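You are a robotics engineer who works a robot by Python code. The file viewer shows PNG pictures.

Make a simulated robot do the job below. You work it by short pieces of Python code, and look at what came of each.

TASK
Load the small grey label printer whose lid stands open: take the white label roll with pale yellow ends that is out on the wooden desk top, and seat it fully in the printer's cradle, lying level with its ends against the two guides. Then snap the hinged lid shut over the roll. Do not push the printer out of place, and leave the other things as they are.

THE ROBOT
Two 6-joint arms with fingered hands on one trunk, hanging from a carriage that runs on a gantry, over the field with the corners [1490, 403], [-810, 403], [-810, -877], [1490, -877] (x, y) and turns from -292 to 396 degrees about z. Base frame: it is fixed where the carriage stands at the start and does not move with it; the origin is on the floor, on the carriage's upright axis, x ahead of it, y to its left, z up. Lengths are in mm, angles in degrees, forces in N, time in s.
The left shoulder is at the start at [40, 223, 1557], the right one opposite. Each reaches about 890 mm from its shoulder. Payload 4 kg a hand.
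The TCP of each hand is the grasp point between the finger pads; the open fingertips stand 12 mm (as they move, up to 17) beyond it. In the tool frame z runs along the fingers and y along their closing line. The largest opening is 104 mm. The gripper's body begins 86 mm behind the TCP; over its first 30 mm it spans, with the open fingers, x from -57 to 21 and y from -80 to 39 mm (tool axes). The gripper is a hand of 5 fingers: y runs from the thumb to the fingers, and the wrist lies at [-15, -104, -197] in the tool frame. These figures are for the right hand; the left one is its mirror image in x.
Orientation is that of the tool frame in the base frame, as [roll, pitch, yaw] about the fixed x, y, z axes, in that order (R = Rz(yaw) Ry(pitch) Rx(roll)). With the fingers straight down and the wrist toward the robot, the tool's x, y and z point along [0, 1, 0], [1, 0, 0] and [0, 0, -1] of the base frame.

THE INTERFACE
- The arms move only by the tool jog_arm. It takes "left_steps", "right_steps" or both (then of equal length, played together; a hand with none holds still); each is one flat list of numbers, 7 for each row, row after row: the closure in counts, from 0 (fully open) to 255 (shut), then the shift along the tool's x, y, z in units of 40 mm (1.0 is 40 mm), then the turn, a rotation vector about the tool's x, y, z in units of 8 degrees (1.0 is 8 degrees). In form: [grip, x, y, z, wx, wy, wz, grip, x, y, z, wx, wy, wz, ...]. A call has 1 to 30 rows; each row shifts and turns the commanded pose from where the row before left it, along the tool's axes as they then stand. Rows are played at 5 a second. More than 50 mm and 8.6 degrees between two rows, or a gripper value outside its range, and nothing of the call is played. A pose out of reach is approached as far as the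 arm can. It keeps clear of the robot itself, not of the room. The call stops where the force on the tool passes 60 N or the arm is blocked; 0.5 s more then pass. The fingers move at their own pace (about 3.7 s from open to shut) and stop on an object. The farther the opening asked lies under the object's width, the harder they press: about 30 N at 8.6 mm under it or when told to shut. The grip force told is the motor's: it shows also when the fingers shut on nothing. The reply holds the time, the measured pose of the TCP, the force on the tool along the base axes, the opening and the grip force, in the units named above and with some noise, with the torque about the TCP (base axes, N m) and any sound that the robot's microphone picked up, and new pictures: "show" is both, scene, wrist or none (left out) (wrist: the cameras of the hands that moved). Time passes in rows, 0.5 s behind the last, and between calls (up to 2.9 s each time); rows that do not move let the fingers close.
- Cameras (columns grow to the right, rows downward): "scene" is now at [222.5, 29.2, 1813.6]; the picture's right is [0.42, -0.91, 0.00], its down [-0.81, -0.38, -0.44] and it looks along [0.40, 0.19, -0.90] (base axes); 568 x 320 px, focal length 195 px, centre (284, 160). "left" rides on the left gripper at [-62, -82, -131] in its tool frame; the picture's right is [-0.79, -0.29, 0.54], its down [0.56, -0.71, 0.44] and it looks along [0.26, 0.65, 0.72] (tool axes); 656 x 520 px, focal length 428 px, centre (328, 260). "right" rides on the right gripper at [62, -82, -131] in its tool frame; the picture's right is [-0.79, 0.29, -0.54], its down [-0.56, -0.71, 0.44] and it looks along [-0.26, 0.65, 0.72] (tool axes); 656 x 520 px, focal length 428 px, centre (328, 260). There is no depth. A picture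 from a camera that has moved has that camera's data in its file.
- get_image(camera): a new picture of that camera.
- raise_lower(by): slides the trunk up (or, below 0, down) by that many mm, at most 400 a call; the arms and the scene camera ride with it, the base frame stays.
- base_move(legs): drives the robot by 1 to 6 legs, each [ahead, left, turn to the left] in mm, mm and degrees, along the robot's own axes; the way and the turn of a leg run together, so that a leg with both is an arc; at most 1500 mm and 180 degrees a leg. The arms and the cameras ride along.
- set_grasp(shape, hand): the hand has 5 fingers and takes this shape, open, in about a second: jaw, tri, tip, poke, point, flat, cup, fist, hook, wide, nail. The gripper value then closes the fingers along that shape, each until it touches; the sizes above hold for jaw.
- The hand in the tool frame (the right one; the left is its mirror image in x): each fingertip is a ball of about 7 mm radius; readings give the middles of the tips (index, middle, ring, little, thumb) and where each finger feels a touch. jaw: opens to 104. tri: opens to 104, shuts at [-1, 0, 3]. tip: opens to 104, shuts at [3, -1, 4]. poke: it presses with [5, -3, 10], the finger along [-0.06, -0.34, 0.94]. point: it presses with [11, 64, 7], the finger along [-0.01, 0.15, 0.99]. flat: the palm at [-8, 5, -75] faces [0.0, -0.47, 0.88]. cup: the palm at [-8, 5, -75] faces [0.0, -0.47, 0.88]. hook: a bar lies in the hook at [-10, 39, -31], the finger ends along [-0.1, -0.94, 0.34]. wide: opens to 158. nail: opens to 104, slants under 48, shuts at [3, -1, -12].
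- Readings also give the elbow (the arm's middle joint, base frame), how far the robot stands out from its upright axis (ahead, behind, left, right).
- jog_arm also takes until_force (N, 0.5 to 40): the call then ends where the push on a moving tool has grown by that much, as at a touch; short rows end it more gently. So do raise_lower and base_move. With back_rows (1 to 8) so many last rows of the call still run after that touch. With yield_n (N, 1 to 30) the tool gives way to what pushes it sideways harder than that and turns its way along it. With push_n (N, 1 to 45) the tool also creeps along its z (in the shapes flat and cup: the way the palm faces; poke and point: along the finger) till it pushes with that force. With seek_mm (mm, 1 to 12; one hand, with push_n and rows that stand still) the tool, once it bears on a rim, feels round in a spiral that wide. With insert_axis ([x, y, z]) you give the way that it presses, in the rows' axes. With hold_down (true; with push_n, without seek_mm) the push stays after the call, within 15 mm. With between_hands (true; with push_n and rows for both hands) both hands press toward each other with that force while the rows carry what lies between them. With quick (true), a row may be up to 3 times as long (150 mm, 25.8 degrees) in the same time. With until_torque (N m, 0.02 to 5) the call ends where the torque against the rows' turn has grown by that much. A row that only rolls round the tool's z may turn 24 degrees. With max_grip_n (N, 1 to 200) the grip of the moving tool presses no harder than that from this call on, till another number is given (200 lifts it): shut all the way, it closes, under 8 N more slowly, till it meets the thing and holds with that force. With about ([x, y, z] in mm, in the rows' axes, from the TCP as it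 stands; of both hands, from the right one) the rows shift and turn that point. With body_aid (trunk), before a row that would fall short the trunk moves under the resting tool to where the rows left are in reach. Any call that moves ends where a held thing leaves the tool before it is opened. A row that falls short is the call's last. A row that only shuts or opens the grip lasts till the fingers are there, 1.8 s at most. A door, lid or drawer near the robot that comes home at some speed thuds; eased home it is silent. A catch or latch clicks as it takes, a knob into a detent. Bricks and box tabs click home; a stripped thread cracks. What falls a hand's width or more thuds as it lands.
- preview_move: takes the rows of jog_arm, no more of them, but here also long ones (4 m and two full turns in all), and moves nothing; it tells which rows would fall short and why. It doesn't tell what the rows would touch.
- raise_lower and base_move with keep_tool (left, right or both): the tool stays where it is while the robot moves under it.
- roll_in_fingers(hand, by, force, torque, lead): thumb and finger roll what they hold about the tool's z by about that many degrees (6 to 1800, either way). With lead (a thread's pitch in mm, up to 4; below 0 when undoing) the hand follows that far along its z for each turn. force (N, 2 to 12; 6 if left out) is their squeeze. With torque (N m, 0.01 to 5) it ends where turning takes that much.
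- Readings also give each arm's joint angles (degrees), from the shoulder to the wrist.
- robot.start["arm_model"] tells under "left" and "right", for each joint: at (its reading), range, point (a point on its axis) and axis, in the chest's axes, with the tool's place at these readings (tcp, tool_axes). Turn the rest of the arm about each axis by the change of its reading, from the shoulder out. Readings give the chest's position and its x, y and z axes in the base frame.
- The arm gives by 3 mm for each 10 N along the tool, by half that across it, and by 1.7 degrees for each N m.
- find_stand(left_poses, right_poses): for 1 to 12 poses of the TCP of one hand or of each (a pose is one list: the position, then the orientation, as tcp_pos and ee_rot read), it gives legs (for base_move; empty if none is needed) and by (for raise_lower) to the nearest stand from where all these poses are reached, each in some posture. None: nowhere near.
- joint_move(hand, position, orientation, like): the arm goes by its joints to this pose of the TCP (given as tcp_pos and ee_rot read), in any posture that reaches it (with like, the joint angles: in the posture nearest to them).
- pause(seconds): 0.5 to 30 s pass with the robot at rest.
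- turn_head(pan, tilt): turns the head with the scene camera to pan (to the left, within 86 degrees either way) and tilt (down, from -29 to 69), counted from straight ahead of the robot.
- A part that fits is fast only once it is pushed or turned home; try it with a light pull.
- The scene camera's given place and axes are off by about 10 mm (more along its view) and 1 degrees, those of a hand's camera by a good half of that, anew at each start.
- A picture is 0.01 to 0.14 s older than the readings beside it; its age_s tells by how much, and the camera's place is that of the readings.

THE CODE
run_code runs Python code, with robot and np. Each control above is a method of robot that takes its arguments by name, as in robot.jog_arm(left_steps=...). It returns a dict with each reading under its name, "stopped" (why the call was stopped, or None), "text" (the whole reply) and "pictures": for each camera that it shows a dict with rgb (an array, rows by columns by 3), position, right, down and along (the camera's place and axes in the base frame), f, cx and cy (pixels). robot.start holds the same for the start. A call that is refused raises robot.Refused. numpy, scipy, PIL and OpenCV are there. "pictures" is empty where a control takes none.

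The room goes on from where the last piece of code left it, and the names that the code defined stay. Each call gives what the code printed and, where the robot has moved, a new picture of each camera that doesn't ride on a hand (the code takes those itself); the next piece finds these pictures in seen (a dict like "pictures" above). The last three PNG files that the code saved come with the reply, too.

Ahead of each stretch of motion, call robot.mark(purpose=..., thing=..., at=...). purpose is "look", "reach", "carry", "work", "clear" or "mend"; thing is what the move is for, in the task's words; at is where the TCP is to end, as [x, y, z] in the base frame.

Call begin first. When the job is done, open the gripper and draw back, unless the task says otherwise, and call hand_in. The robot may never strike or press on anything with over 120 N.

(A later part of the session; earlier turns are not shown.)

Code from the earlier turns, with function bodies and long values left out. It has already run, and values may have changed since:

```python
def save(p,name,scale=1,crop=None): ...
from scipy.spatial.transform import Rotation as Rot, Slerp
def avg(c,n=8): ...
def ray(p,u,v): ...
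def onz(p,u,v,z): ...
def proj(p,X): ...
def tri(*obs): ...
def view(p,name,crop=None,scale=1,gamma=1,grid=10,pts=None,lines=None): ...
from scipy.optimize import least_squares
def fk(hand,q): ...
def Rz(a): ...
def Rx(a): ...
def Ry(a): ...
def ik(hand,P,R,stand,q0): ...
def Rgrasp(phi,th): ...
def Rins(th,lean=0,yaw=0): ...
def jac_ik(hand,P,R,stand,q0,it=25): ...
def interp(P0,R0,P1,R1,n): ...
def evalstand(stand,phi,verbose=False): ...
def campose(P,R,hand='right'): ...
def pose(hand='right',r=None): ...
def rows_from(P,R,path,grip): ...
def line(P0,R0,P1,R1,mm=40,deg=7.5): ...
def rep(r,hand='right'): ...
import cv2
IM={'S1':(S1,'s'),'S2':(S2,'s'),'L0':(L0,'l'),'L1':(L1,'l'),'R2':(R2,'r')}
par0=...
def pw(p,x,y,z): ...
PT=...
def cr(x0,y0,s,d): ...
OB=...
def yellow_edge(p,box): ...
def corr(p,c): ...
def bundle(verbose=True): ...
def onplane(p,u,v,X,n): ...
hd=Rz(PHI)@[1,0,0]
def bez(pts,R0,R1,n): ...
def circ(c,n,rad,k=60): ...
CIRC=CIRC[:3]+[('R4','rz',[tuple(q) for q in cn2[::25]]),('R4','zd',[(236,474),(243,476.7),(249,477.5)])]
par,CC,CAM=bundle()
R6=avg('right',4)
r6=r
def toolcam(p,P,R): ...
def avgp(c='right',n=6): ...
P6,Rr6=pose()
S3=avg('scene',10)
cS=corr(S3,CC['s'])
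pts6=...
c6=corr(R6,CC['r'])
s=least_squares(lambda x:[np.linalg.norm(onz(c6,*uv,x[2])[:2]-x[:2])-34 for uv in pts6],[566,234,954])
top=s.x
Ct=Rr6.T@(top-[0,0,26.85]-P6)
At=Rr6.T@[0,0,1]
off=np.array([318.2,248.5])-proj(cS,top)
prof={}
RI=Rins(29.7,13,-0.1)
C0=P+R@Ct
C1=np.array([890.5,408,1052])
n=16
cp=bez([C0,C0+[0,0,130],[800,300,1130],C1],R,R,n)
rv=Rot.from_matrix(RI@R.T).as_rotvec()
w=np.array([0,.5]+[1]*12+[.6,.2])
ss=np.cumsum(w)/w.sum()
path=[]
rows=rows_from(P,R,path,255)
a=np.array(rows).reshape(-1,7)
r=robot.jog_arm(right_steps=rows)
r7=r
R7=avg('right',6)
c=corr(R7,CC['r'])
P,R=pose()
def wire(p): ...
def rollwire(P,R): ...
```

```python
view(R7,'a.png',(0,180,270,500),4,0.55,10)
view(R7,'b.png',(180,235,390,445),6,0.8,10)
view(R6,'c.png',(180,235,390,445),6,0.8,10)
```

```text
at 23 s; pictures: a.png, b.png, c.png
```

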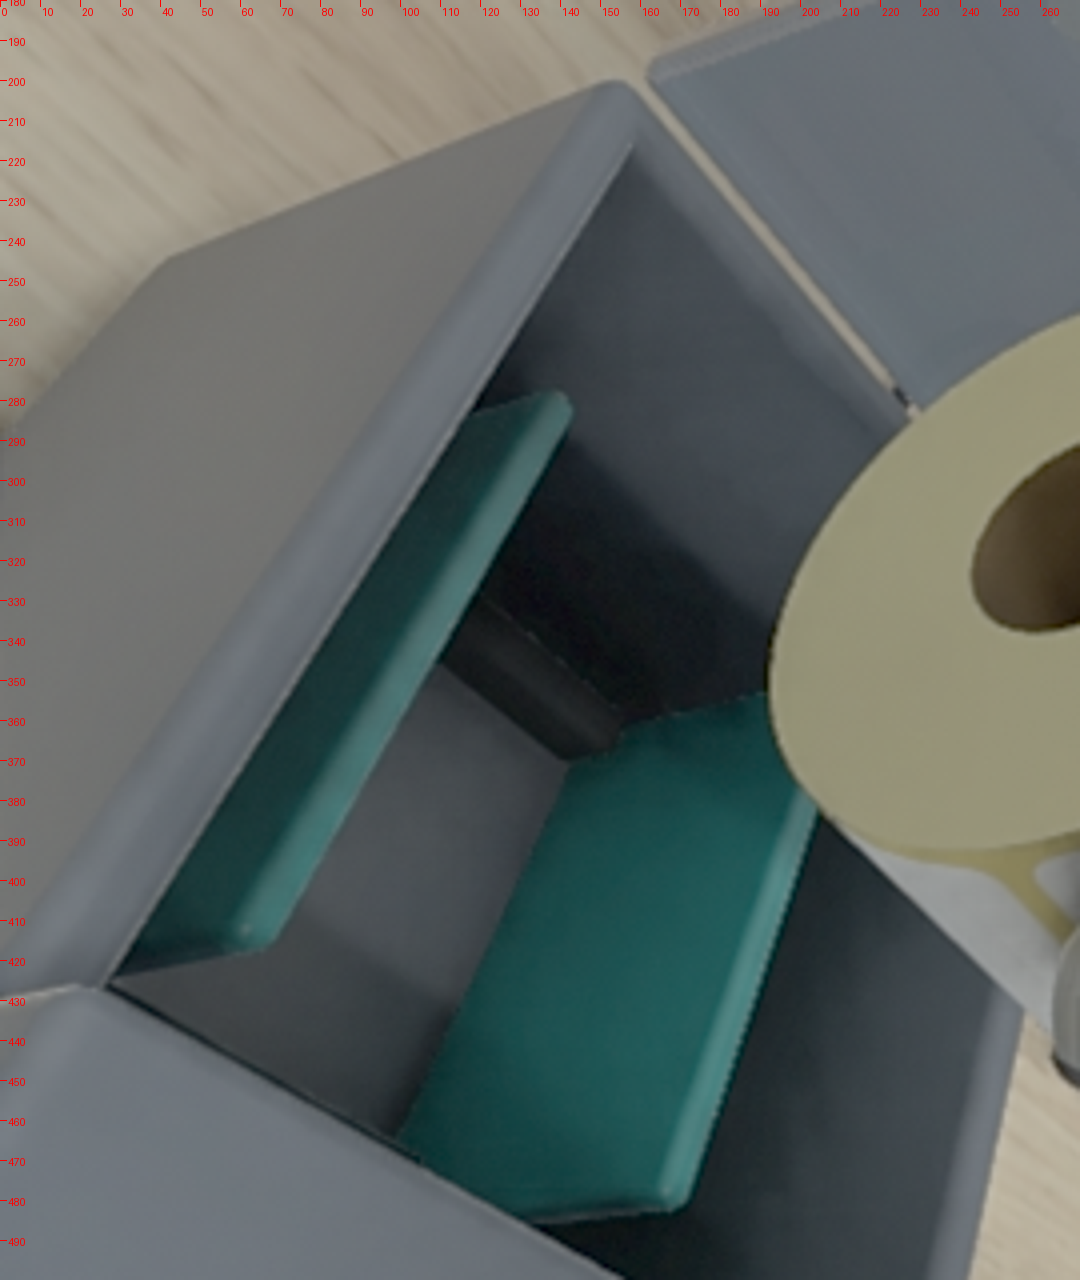

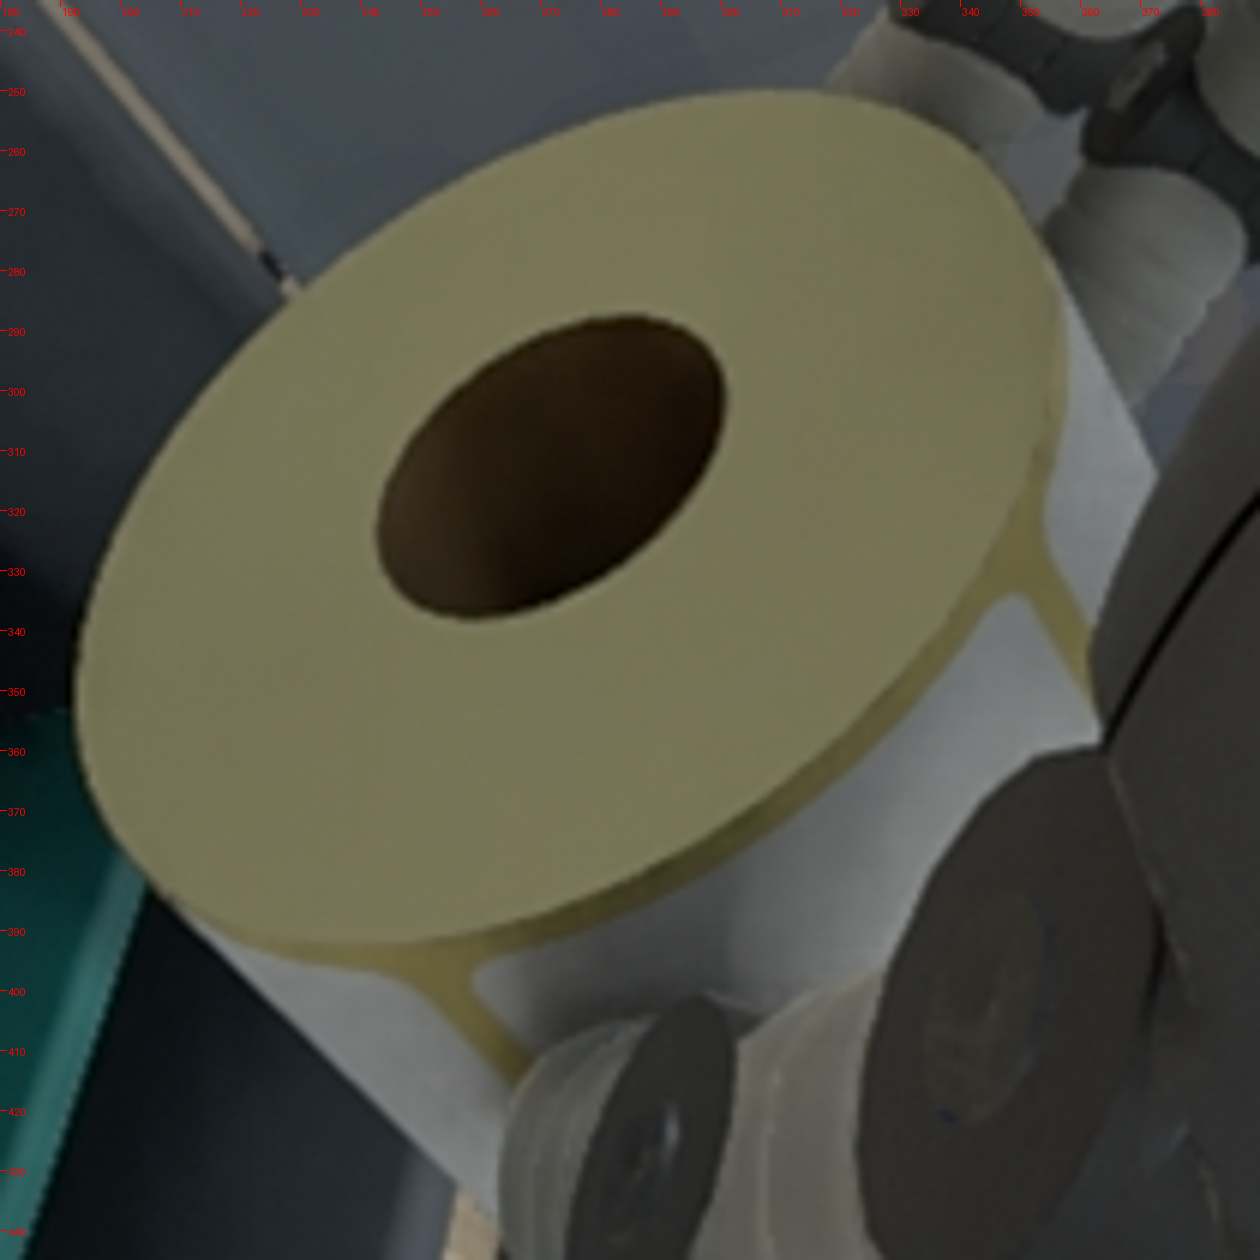

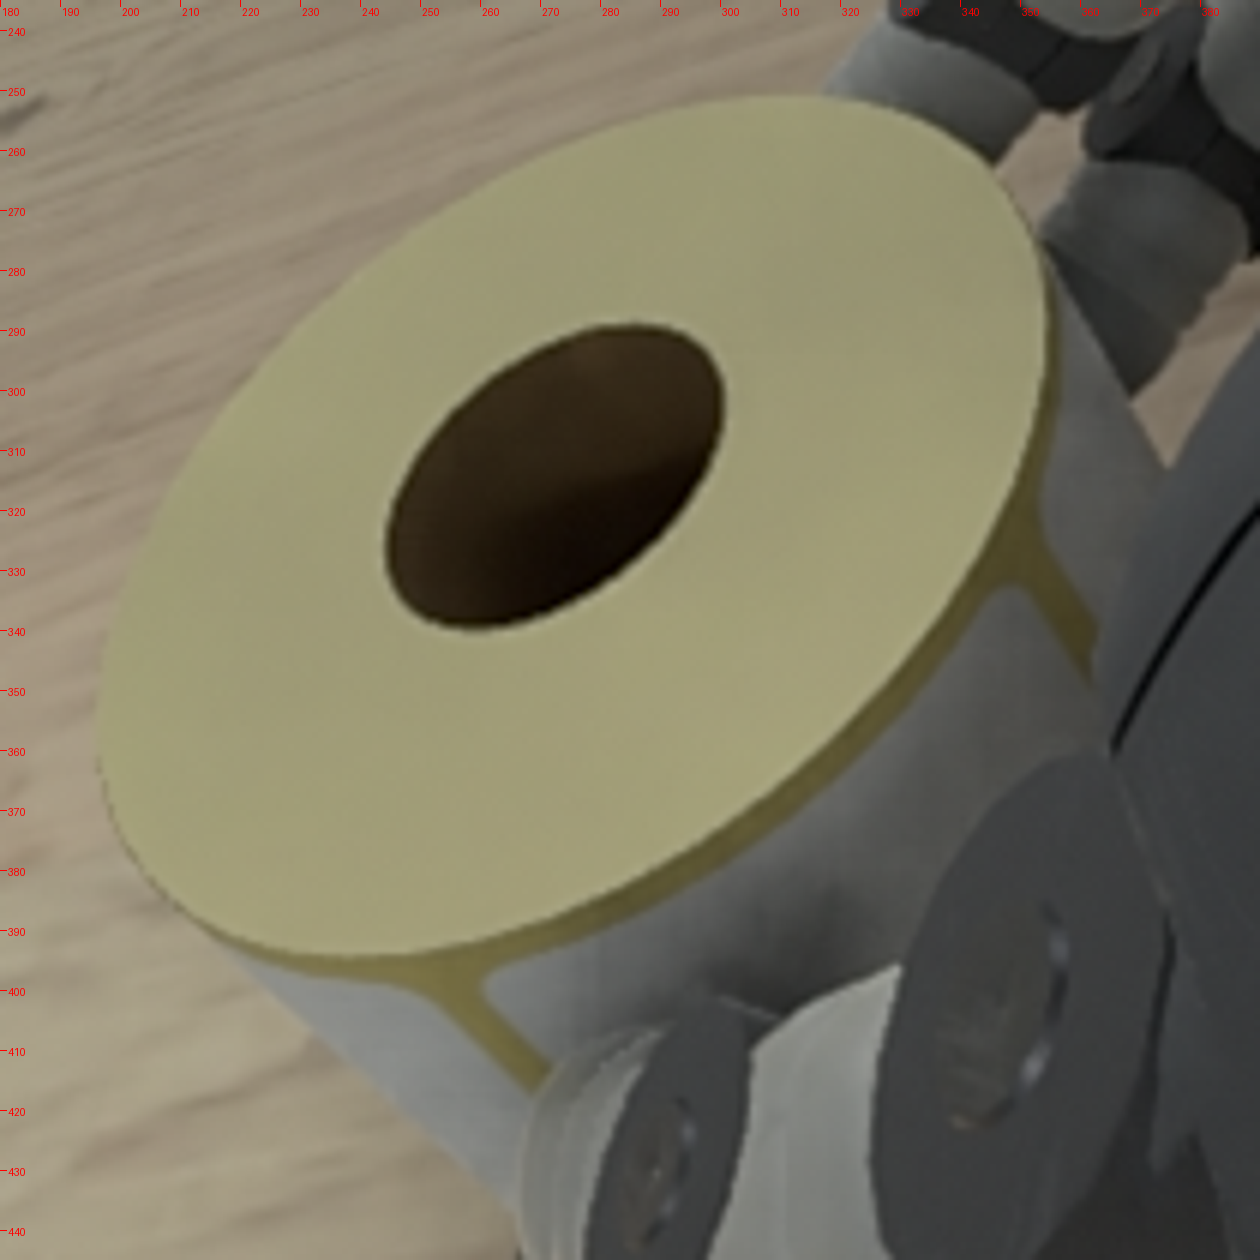

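```python
from scipy.ndimage import map_coordinates, gaussian_filter
def edges(p,pts,rad=3):
    a=gaussian_filter(np.array(p['rgb'],float),(0.6,0.6,0))
    (cx,cy),(A,B),ang=cv2.fitEllipse(np.array(pts,np.float32)); t=np.linspace(0,2*np.pi,48,endpoint=False)
    M=Rz(ang)[:2,:2]; q=np.c_[A/2*np.cos(t),B/2*np.sin(t)]@M.T+[cx,cy]; n=np.c_[np.cos(t)/A,np.sin(t)/B]@M.T; n/=np.linalg.norm(n,axis=1)[:,None]
    s=np.arange(-rad,rad+.01,.1); out=[]
    for qi,ni in zip(q,n):
        X=qi+np.outer(s,ni); f=lambda X:np.stack([map_coordinates(a[...,k],[X[:,1]-.5,X[:,0]-.5],order=1) for k in range(3)],1)
        g=np.linalg.norm(f(X+.6*ni)-f(X-.6*ni),axis=1); i=g.argmax()
        if 0<i<len(s)-1 and g[i]>6: out.append(X[i])
    return np.array(out)
k6=lambda l:[(180+u/6,235+v/6) for u,v in l]
o7=edges(R7,k6([(75,690),(110,840),(200,912),(370,943),(560,905),(780,780),(950,610),(1040,440),(1057,310),(1000,175),(900,107),(780,90),(600,120),(400,220),(220,370),(110,540)]),1.6)
h7=edges(R7,k6([(377,530),(400,590),(480,619),(600,577),(700,475),(726,395),(700,340),(630,315),(520,348),(420,435)]),1.6)
o6=edges(R6,k6([(97,730),(130,852),(220,932),(360,955),(560,912),(780,785),(940,620),(1025,460),(1048,320),(1000,172),(900,108),(790,95),(600,135),(400,245),(230,400),(130,570)]),1.6)
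h6=edges(R6,k6([(385,550),(410,606),(480,630),(600,585),(700,478),(724,400),(700,347),(635,323),(520,362),(425,450)]),1.6)
IM['R6']=(R6,'r'); IM['R7']=(R7,'r')
OB['R7']={**cr(0,180,4,dict(nbT=(622,73),nbI=(639,139),nbB=(165,260),gnb=(568,396),gnf=(255,946),gff=(677,1206))),'ln':(387.5,106.5)}
CIRC=CIRC[:4]+[('R6','rz',[tuple(q) for q in o6[::3]])]
par0.update(par); par0['gt']=5
par,CC,CAM=bundle()
def fitroll(p,P,R,o,h):
    T=toolcam(p,P,R)
    def un(x): return x[:3],Rot.from_rotvec(np.radians(x[3]*np.array([0,1,0])+x[4]*np.cross(At,[0,1,0]))).apply(At)
    def f(x):
        c,n=un(x); return [np.linalg.norm(onplane(T,*uv,c,n)-c)-par['rr'] for uv in o]+[np.linalg.norm(onplane(T,*uv,c,n)-c)-x[5] for uv in h]
    s=least_squares(f,np.r_[Ct+26.85*At,0,0,12],loss='soft_l1',f_scale=.2); print(s.x,np.std(s.fun)); return un(s.x)
P7,Rr7=pose('right',r7)
fitroll(corr(R6,CC['r']),P6,Rr6,o6,h6); c7,n7=fitroll(corr(R7,CC['r']),P7,Rr7,o7,h7)
print('top face',P7+Rr7@c7,Rr7@n7*100)
view(corr(R7,CC['r']),'a.png',(0,90,420,520),3,0.6,20,lines=wire(par)+[circ(P7+Rr7@(c7-n7*d),Rr7@n7,par['rr']) for d in (0,par['rz']-par['zd'])])
```

```text
L1 ncK [-1.51 -1.8 ]
L1 ncB [ 0.55 -1.36]
{'X0': '890.5±1.1', 'Y0': '473.1±1.5', 'yaw': '-0.1±0.2', 'w': '61.2±0.3', 'Lc': '118.8±0.6', 'Lf': '184.8±0.8', 'zr': '989.2±1.0', 'zk': '999.2±1.2', 'zb': '906.2±1.2', 't': '6.4±0.3', 'gi': '29.4±0.6', 'gt': '5.0±1.0', 'gy0': '20.5±0.6', 'gy1': '96.4±0.6', 'zg': '965.7±1.2', 'ly': '-3.2±0.8', 'lz': '1110.3±0.8', 'dx0': '-5.1±0.3', 'dx1': '50.7±0.5', 'dy0': '142.8±0.7', 'dy1': '165.2±0.7', 'bx': '-31.7±0.9', 'by': '154.2±0.9', 'bz': '1003.3±1.7', 'rx': '566.1±0.7', 'ry': '234.3±0.8', 'rz': '953.5±0.7', 'rr': '33.9±0.2', 'zd': '900.1±0.9'}
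{'s': array([ 2.2 ,  2.02, -0.26,  0.36,  0.18, -0.29]), 'l': array([ 4.59,  4.92,  0.11,  0.43,  0.32, -0.24]), 'r': array([ 2.28,  4.08, -0.64, -0.06, -0.06,  0.38])}
[21.27  1.02  5.24 -0.04 -0.21 12.26] 0.1199261930704357
[22.55  0.64  5.15  2.84  0.46 12.32] 0.12761489142536264
top face [ 861.93  408.01 1050.04] [-99.89  -0.04   4.6 ]
at 23 s; pictures: a.png
```

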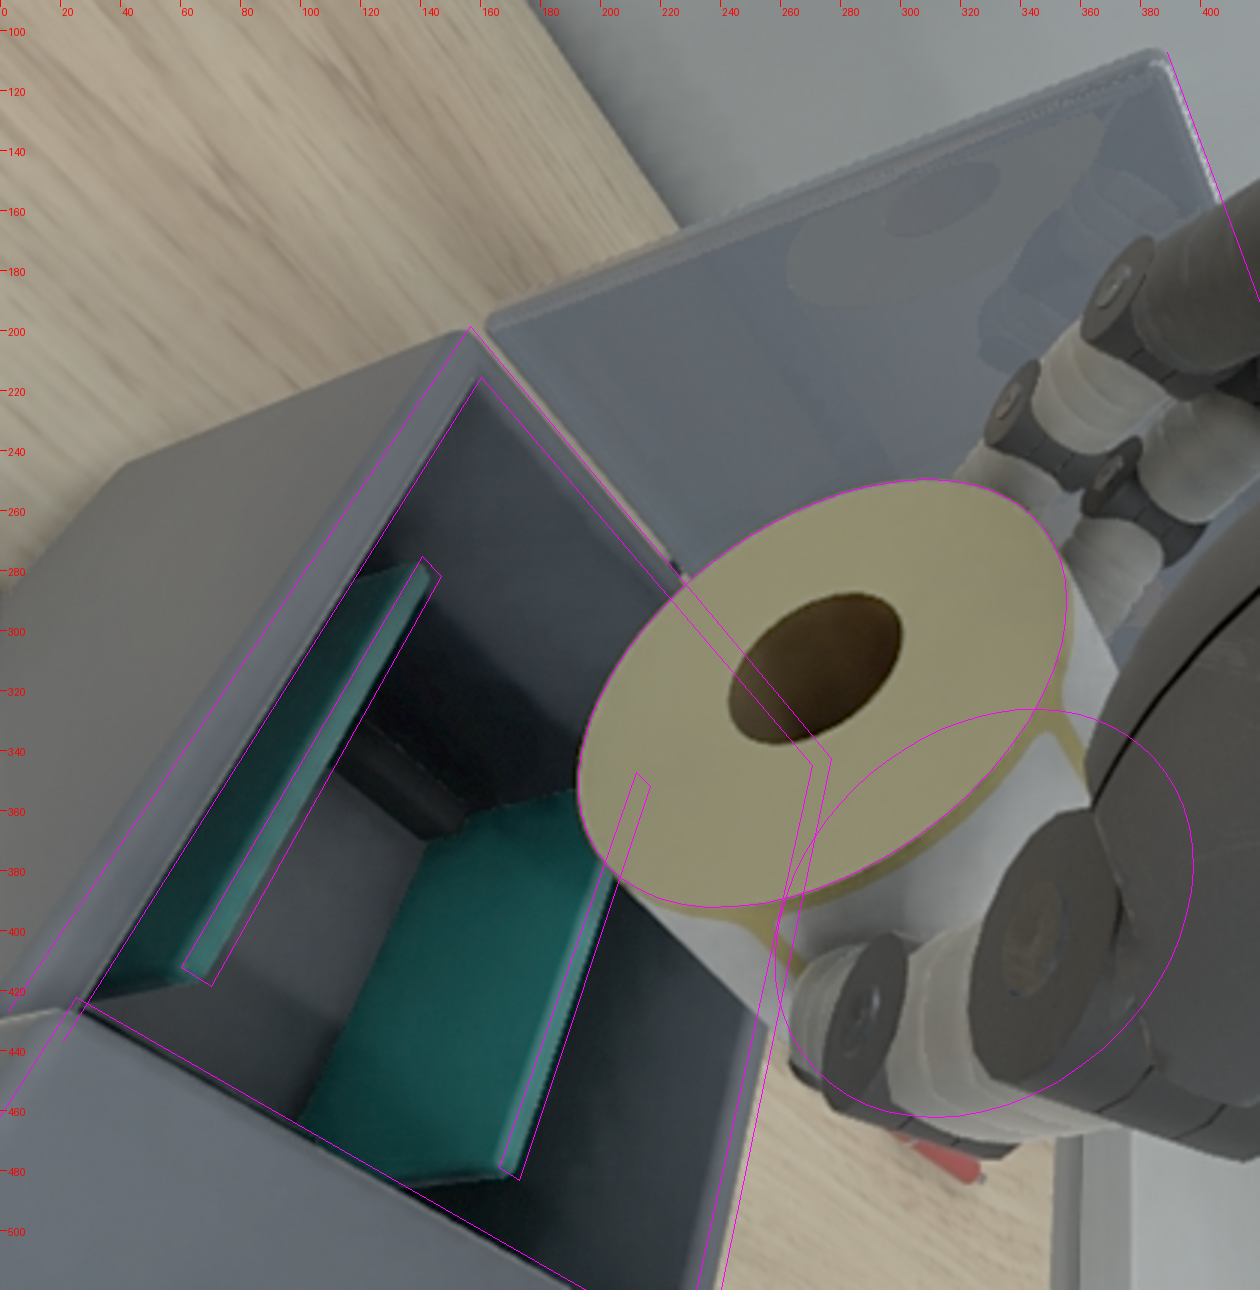

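```python
for uv in [(162,198.7),(164,193),(385,106),(388,112)]: print(onplane(CAM['R7'],*uv,[par['X0']-par['w']+.5,0,0],[1,0,0]))
for uv in [(570,765),(400,1137),(622,735),(612,752)]: print(onplane(CAM['R7'],uv[0]/4,180+uv[1]/4,[par['X0']+par['gi'],0,0],[1,0,0]))
At=n7.copy(); Ct=c7-26.7*n7
P,R=pose(); tgt=Rz(par['yaw'])@[-1,0,0]; RI=Rot.from_rotvec(np.cross(R@At,tgt)).as_matrix()@R
C2=np.array([889.8,413.,1005]); print(RI@At*100)
path=line(P,R,C2-RI@Ct,RI,mm=10)
r=robot.jog_arm(right_steps=rows_from(P,R,path,255),until_force=3); rep(r); r8=r
R8=avg('right',6); c=corr(R8,CC['r']); P,R=pose(); print(P+R@Ct,R@At*100)
view(c,'a.png',None,2,0.6,20,lines=wire(par)+rollwire(P,R))
view(c,'b.png',None,2,0.6,20)
```

```text
[829.81 470.95 994.05]
[829.81 476.89 992.54]
[ 829.81  473.3  1108.93]
[ 829.81  466.4  1110.01]
[919.88 446.49 914.64]
[919.88 388.94 915.23]
[919.88 450.14 923.51]
[919.88 447.12 922.96]
[-100.      0.19    0.  ]
clock: 25.2
right_tcp_pos: [880.3, 412.2, 1023.8]
right_ee_rot: [164.9, 31.6, 172.5]
right_contact_force: [-1.0, 1.3, -1.3]
right_moment: [0.0, 0.03, -0.03]
right_finger_gap: 56.1
right_finger_force: 14.0
right_shape: tri
right_fingertips: [[9.5, 38.2, 4.5], [-10.2, 33.8, 4.4], [-26.1, -3.8, -65.5], [-42.8, -7.1, -71.1], [-0.1, -35.9, 2.9]]
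right_touch: [[8.7, 33.6, 3.6], [-9.2, 30.0, 7.0], -, -, [1.3, -31.1, 4.7]]
right_joint angles: [0.7, 4.1, 0.0, 79.5, -34.3, -29.1, 8.1]
right_elbow: [689.1, -23.8, 1213.0]
right joints allow a turn about the tool's z of: [0.0, -190.0]
robot x, y, heading: [434.8, -63.9, 81.9]
chest position: [436.4, -63.0, 1556.7]
head pan, tilt: [25.1, 63.7]
[ 890.71  416.33 1007.82] [-100.     -0.03    0.28]
at 25 s; pictures: scene, a.png, b.png
```

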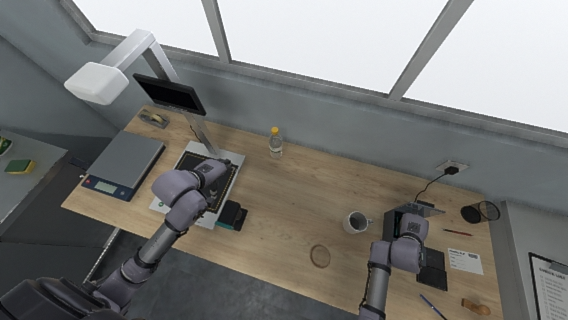

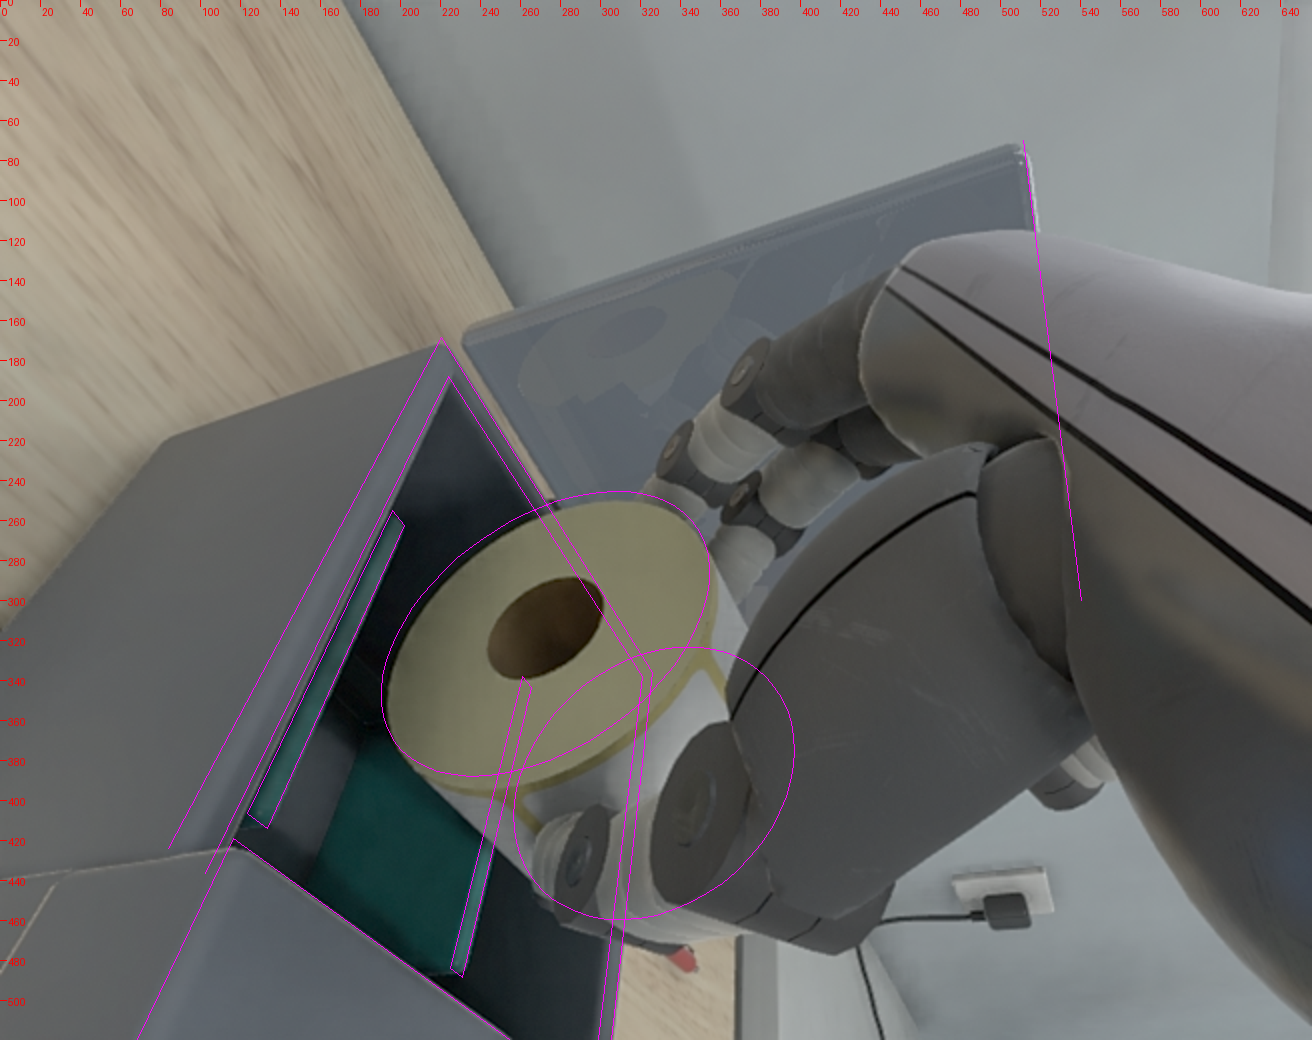

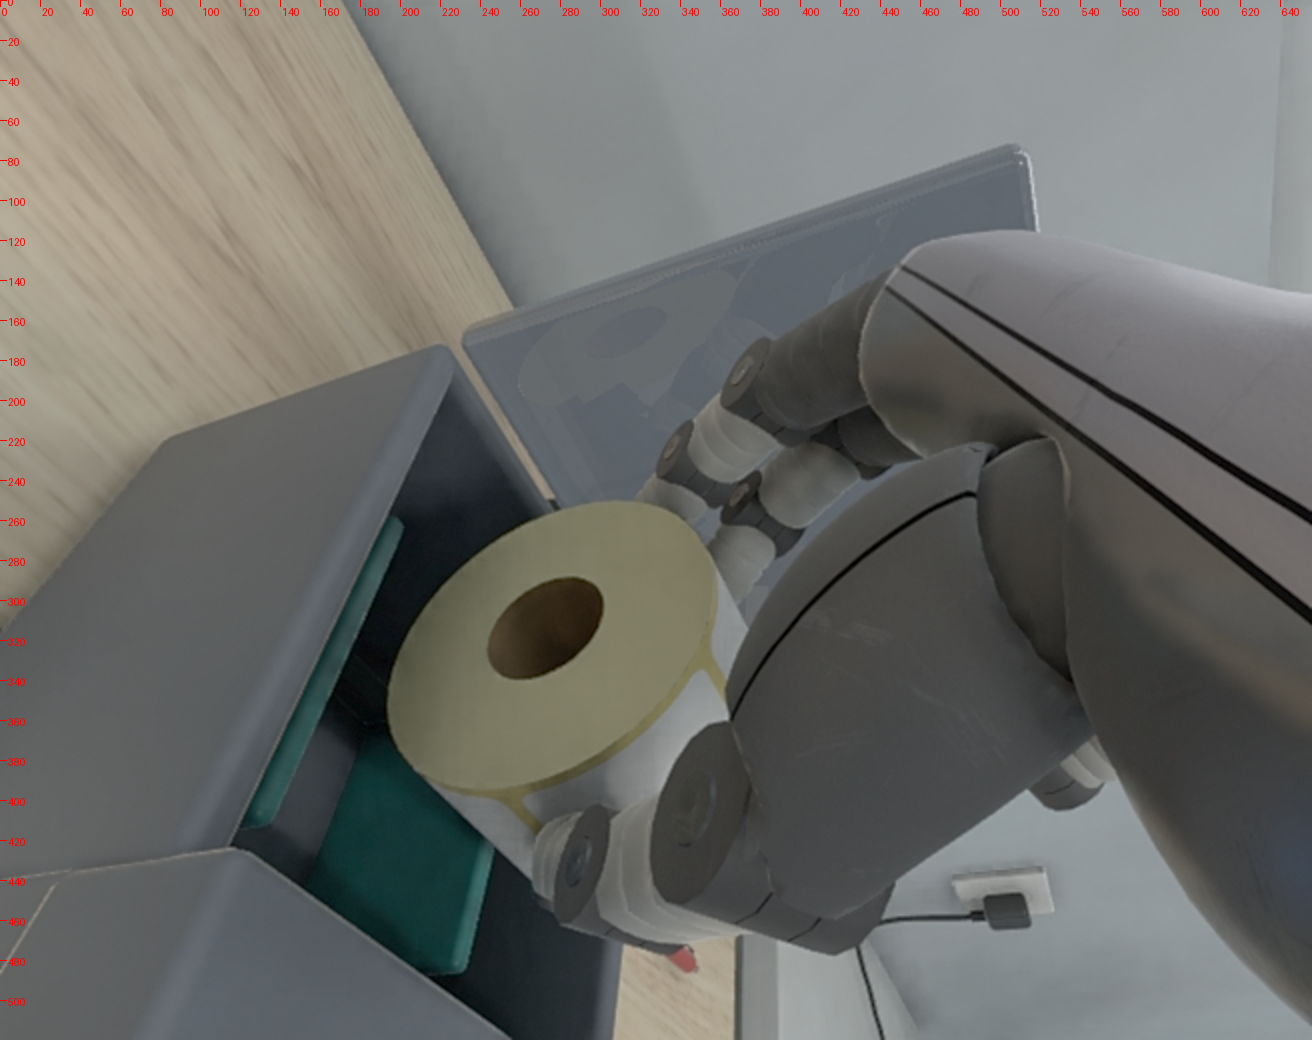

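```python
print(toolcam(R7,P7,Rr7)['position'],toolcam(R8,P,R)['position'])
def rollnow(p,o,h):
    P,R=pose(); o=edges(p,edges(p,o,3),1.5); h=edges(p,edges(p,h,4),1.5)
    c_,n_=fitroll(corr(p,CC['r']),P,R,o,h); print('face',P+R@c_,'centre',P+R@(c_-26.7*n_),'axis',R@n_*100); return c_,n_,o,h
c8,n8,o8,h8=rollnow(R8,o7+[1,1.5],h7+[1,1.5])
cam8=corr(R8,CC['r'])
ob8=cr(0,0,2,dict(nbT=(445,342),nbI=(452,384),nbB=(166,439),gnb=(399,519),gnf=(259,827),gff=(458,973),ln=(1023,145)))
s=least_squares(lambda d:np.concatenate([proj(cam8,PT[k](par)+d)-uv for k,uv in ob8.items()]),[0,0,0]); print(s.x,s.fun)
view(cam8,'a.png',(90,220,390,520),4,0.55,10,lines=[circ(P+R@(c8-n8*d),R@n8,par['rr']) for d in (0,53.4)])
```

```text
[  61.96  -81.79 -132.11] [  60.62  -82.38 -130.66]
[20.54 -0.09  6.44  0.02 -0.87 12.33] 0.12689343048114998
face [ 866.41  415.64 1007.72] centre [ 893.11  416.04 1007.73] axis [-99.99  -1.51  -0.02]
[ 1.   -0.12 -0.15] [-0.91 -0.15 -0.71 -1.78 -0.54 -0.06  0.69  1.16  0.93 -1.06  0.02  1.17
  0.15  0.84]
at 25 s; pictures: a.png
```

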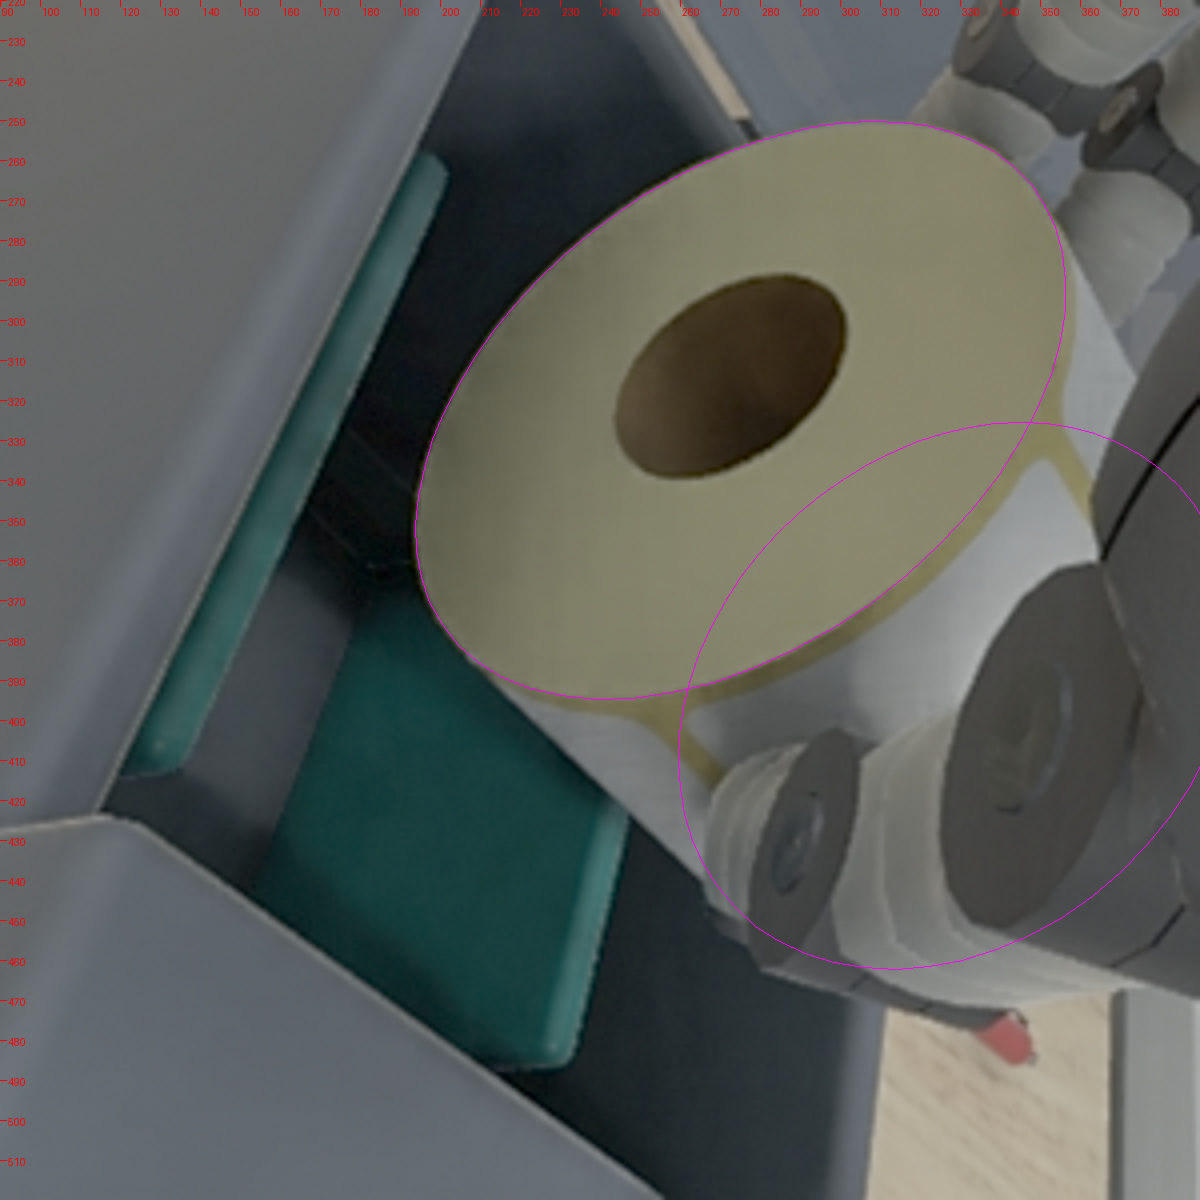

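```python
At=n8.copy(); Ct=c8-26.7*n8
P,R=pose(); C=P+R@Ct; RI=Rz(-0.6)@R
cs=[C+[-1.8,0,-z] for z in [3,7,11,15,19,23,27,31,34,37,39.5,42,44.5,47,49.5,52,54.5,57,59]]
path=[(c-RI@Ct,RI) for c in cs]
r=robot.jog_arm(right_steps=rows_from(P,R,path,255),until_force=2.5); rep(r); r9=r
R9=avg('right',6); c=corr(R9,CC['r']); P,R=pose(); print(P+R@Ct,R@At*100,c['position'])
view(c,'a.png',None,2,0.6,20,lines=wire(par)+rollwire(P,R))
view(c,'b.png',None,2,0.6,20)
```

```text
clock: 28.8
right_tcp_pos: [877.9, 412.0, 980.1]
right_ee_rot: [164.6, 32.0, 171.8]
right_contact_force: [-0.1, 1.8, -1.4]
right_moment: [-0.07, -0.06, -0.07]
right_finger_gap: 56.1
right_finger_force: 14.2
right_shape: tri
right_fingertips: [[9.5, 38.2, 4.5], [-10.2, 33.8, 4.4], [-26.1, -3.8, -65.5], [-42.8, -7.1, -71.1], [-0.1, -35.9, 2.9]]
right_touch: [[9.5, 33.7, 3.2], [-8.5, 30.5, 5.9], -, -, [0.3, -30.4, 4.7]]
right_joint angles: [2.6, 4.5, 0.0, 66.5, -51.4, -21.0, 27.1]
right_elbow: [694.9, -15.1, 1213.9]
right joints allow a turn about the tool's z of: [0.0, 0.0]
robot x, y, heading: [434.8, -63.9, 81.9]
chest position: [436.4, -62.8, 1556.7]
head pan, tilt: [25.1, 63.7]
stopped in row 15 (right hand): the force on the tool changed by as much as was asked; the commanded pose now lies on the row's line, as far along as the tool got
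[890.86 415.77 964.14] [-100.     -0.56   -0.78] [ 759.64  313.37 1037.01]
at 29 s; pictures: scene, a.png, b.png
```

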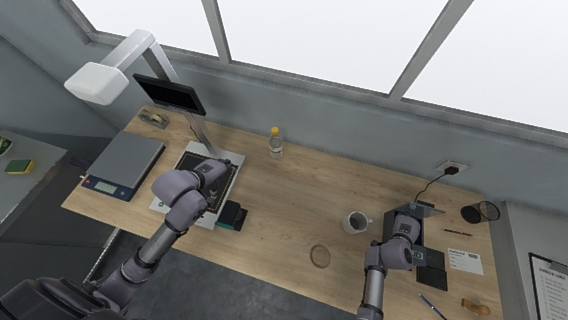

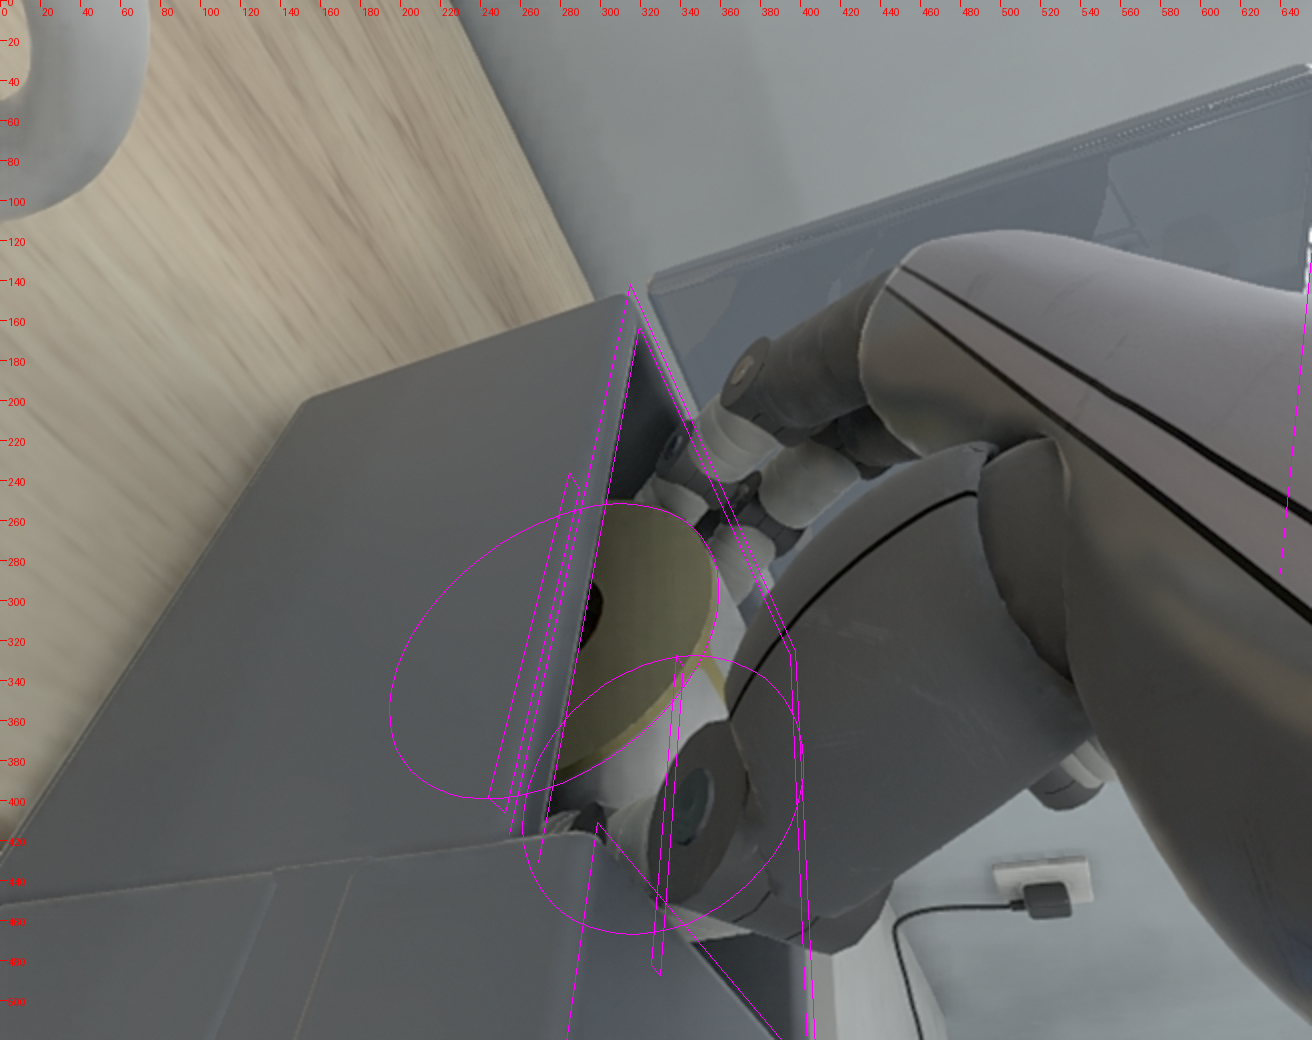

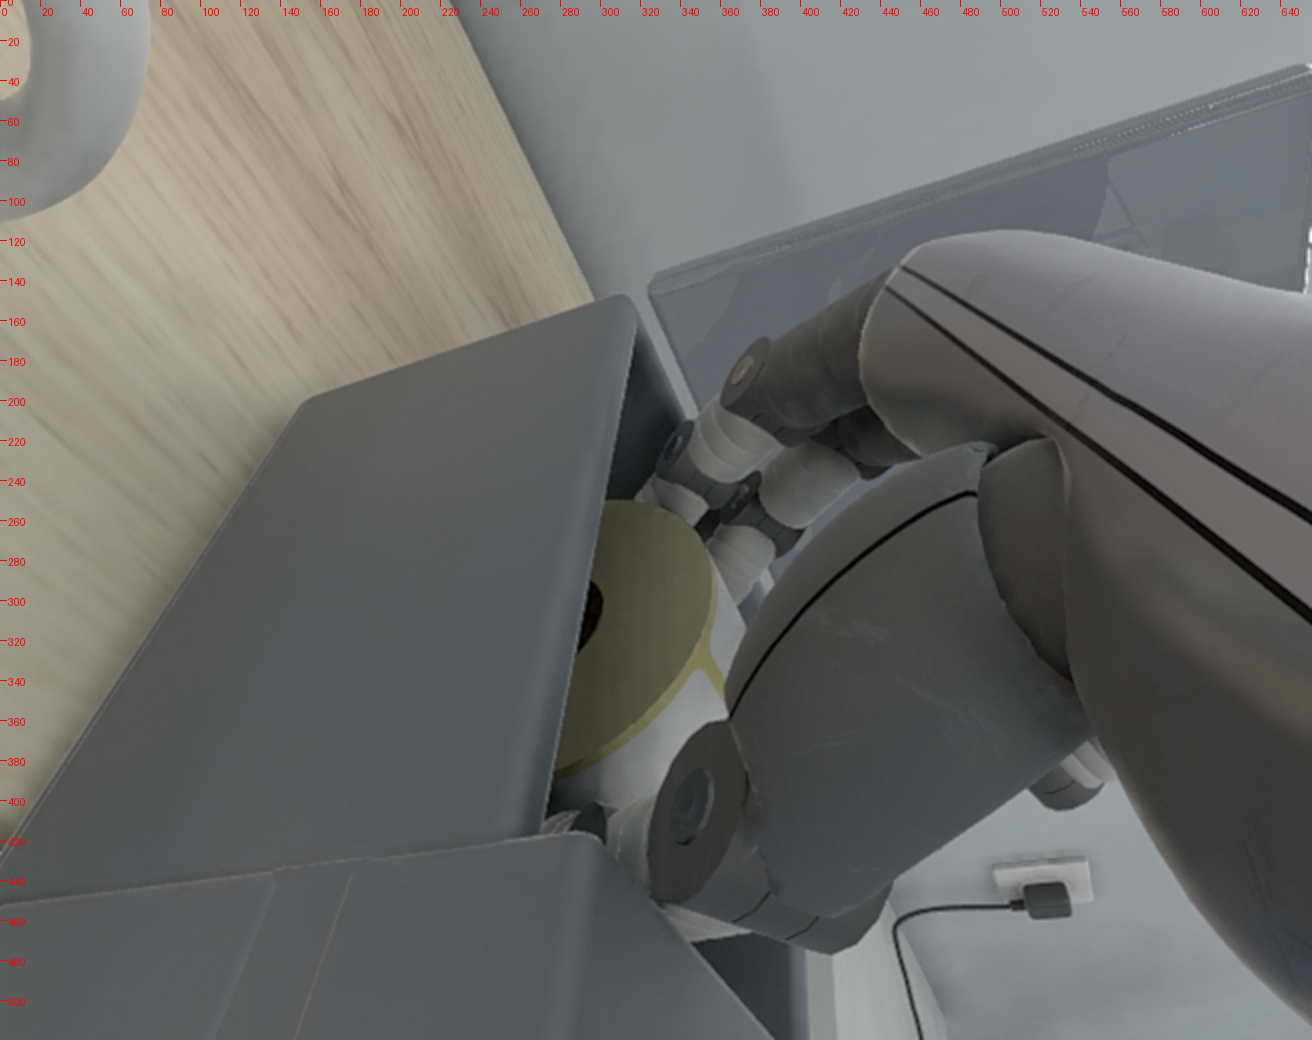

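```python
P,R=pose()
robot.mark(purpose='clear',thing='label roll',at=(P+[0,-3,110]).tolist())
r=robot.jog_arm(right_steps=[97,0,0,0,0,0,0]*2); rep(r)
Ra=avg('right',3); view(Ra,'a.png',None,2,0.6,20)
```

```text
clock: 30.4
right_tcp_pos: [878.6, 413.8, 981.1]
right_ee_rot: [164.6, 32.0, 171.8]
right_contact_force: [0.3, 4.5, 0.6]
right_mean force: [0.34, 3.12, -0.6]
right_moment: [-0.07, -0.03, -0.1]
right_finger_gap: 63.2
right_finger_force: 0.0
right_shape: tri
right_fingertips: [[9.8, 38.6, 4.2], [-9.0, 38.5, 4.5], [-26.1, -3.8, -65.5], [-42.8, -7.1, -71.1], [0.7, -39.0, 3.2]]
right_touch: [-, -, -, -, [2.1, -53.7, -39.0]]
right_joint angles: [2.6, 4.6, 0.0, 66.4, -51.6, -20.9, 27.3]
right_elbow: [694.9, -13.7, 1217.2]
right joints allow a turn about the tool's z of: [0.0, 0.0]
robot x, y, heading: [434.8, -63.9, 81.9]
chest position: [435.7, -62.8, 1555.6]
head pan, tilt: [25.1, 63.7]
at 31 s; pictures: scene, a.png
```

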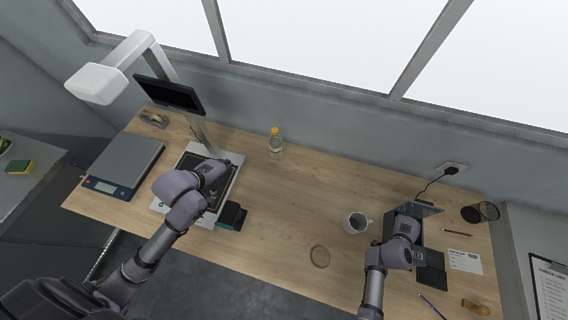

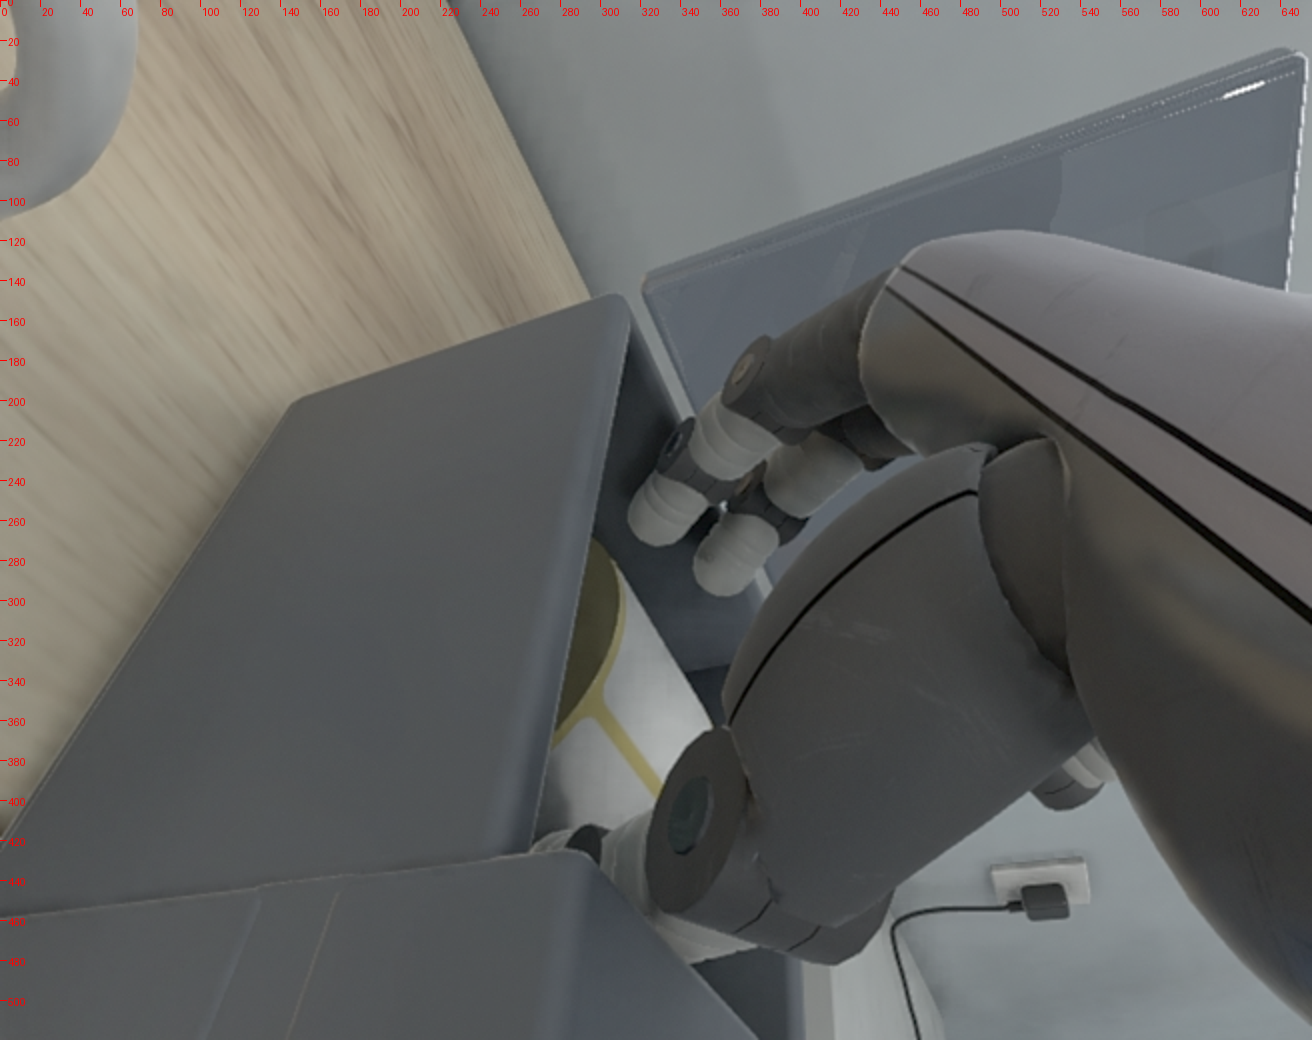

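```python
P,R=pose()
path=[(P+d,R) for d in np.array([[0,0,6],[0,-1,15],[0,-3,30],[0,-5,52],[3,-8,80],[8,-10,112]])]
r=robot.jog_arm(right_steps=rows_from(P,R,path,97)); rep(r); r10=r
R10=avg('right',6); c=corr(R10,CC['r'])
seat=[circ([par['X0']+s*26.7,414.7,948.7],[1,0,0],33.9) for s in (-1,1)]
view(c,'a.png',None,2,0.6,20,lines=wire(par)+seat)
view(c,'b.png',(0,200,300,520),4,0.6,10)
```

```text
clock: 32.2
right_tcp_pos: [886.4, 400.8, 1090.8]
right_ee_rot: [164.6, 31.9, 171.9]
right_contact_force: [-0.1, -0.6, 0.0]
right_moment: [-0.01, 0.02, 0.0]
right_finger_gap: 64.2
right_finger_force: 0.0
right_shape: tri
right_fingertips: [[9.8, 38.6, 4.2], [-10.0, 39.2, 3.2], [-25.7, -7.3, -56.4], [-42.5, -8.3, -62.2], [0.1, -41.4, 2.9]]
right_joint angles: [-1.2, 5.0, 0.0, 95.6, -24.7, -41.6, -2.9]
right_elbow: [696.0, -36.4, 1212.2]
right joints allow a turn about the tool's z of: [160.0, -170.0]
robot x, y, heading: [434.9, -63.9, 81.9]
chest position: [435.6, -63.3, 1555.5]
head pan, tilt: [25.1, 63.7]
at 32 s; pictures: scene, a.png, b.png
```

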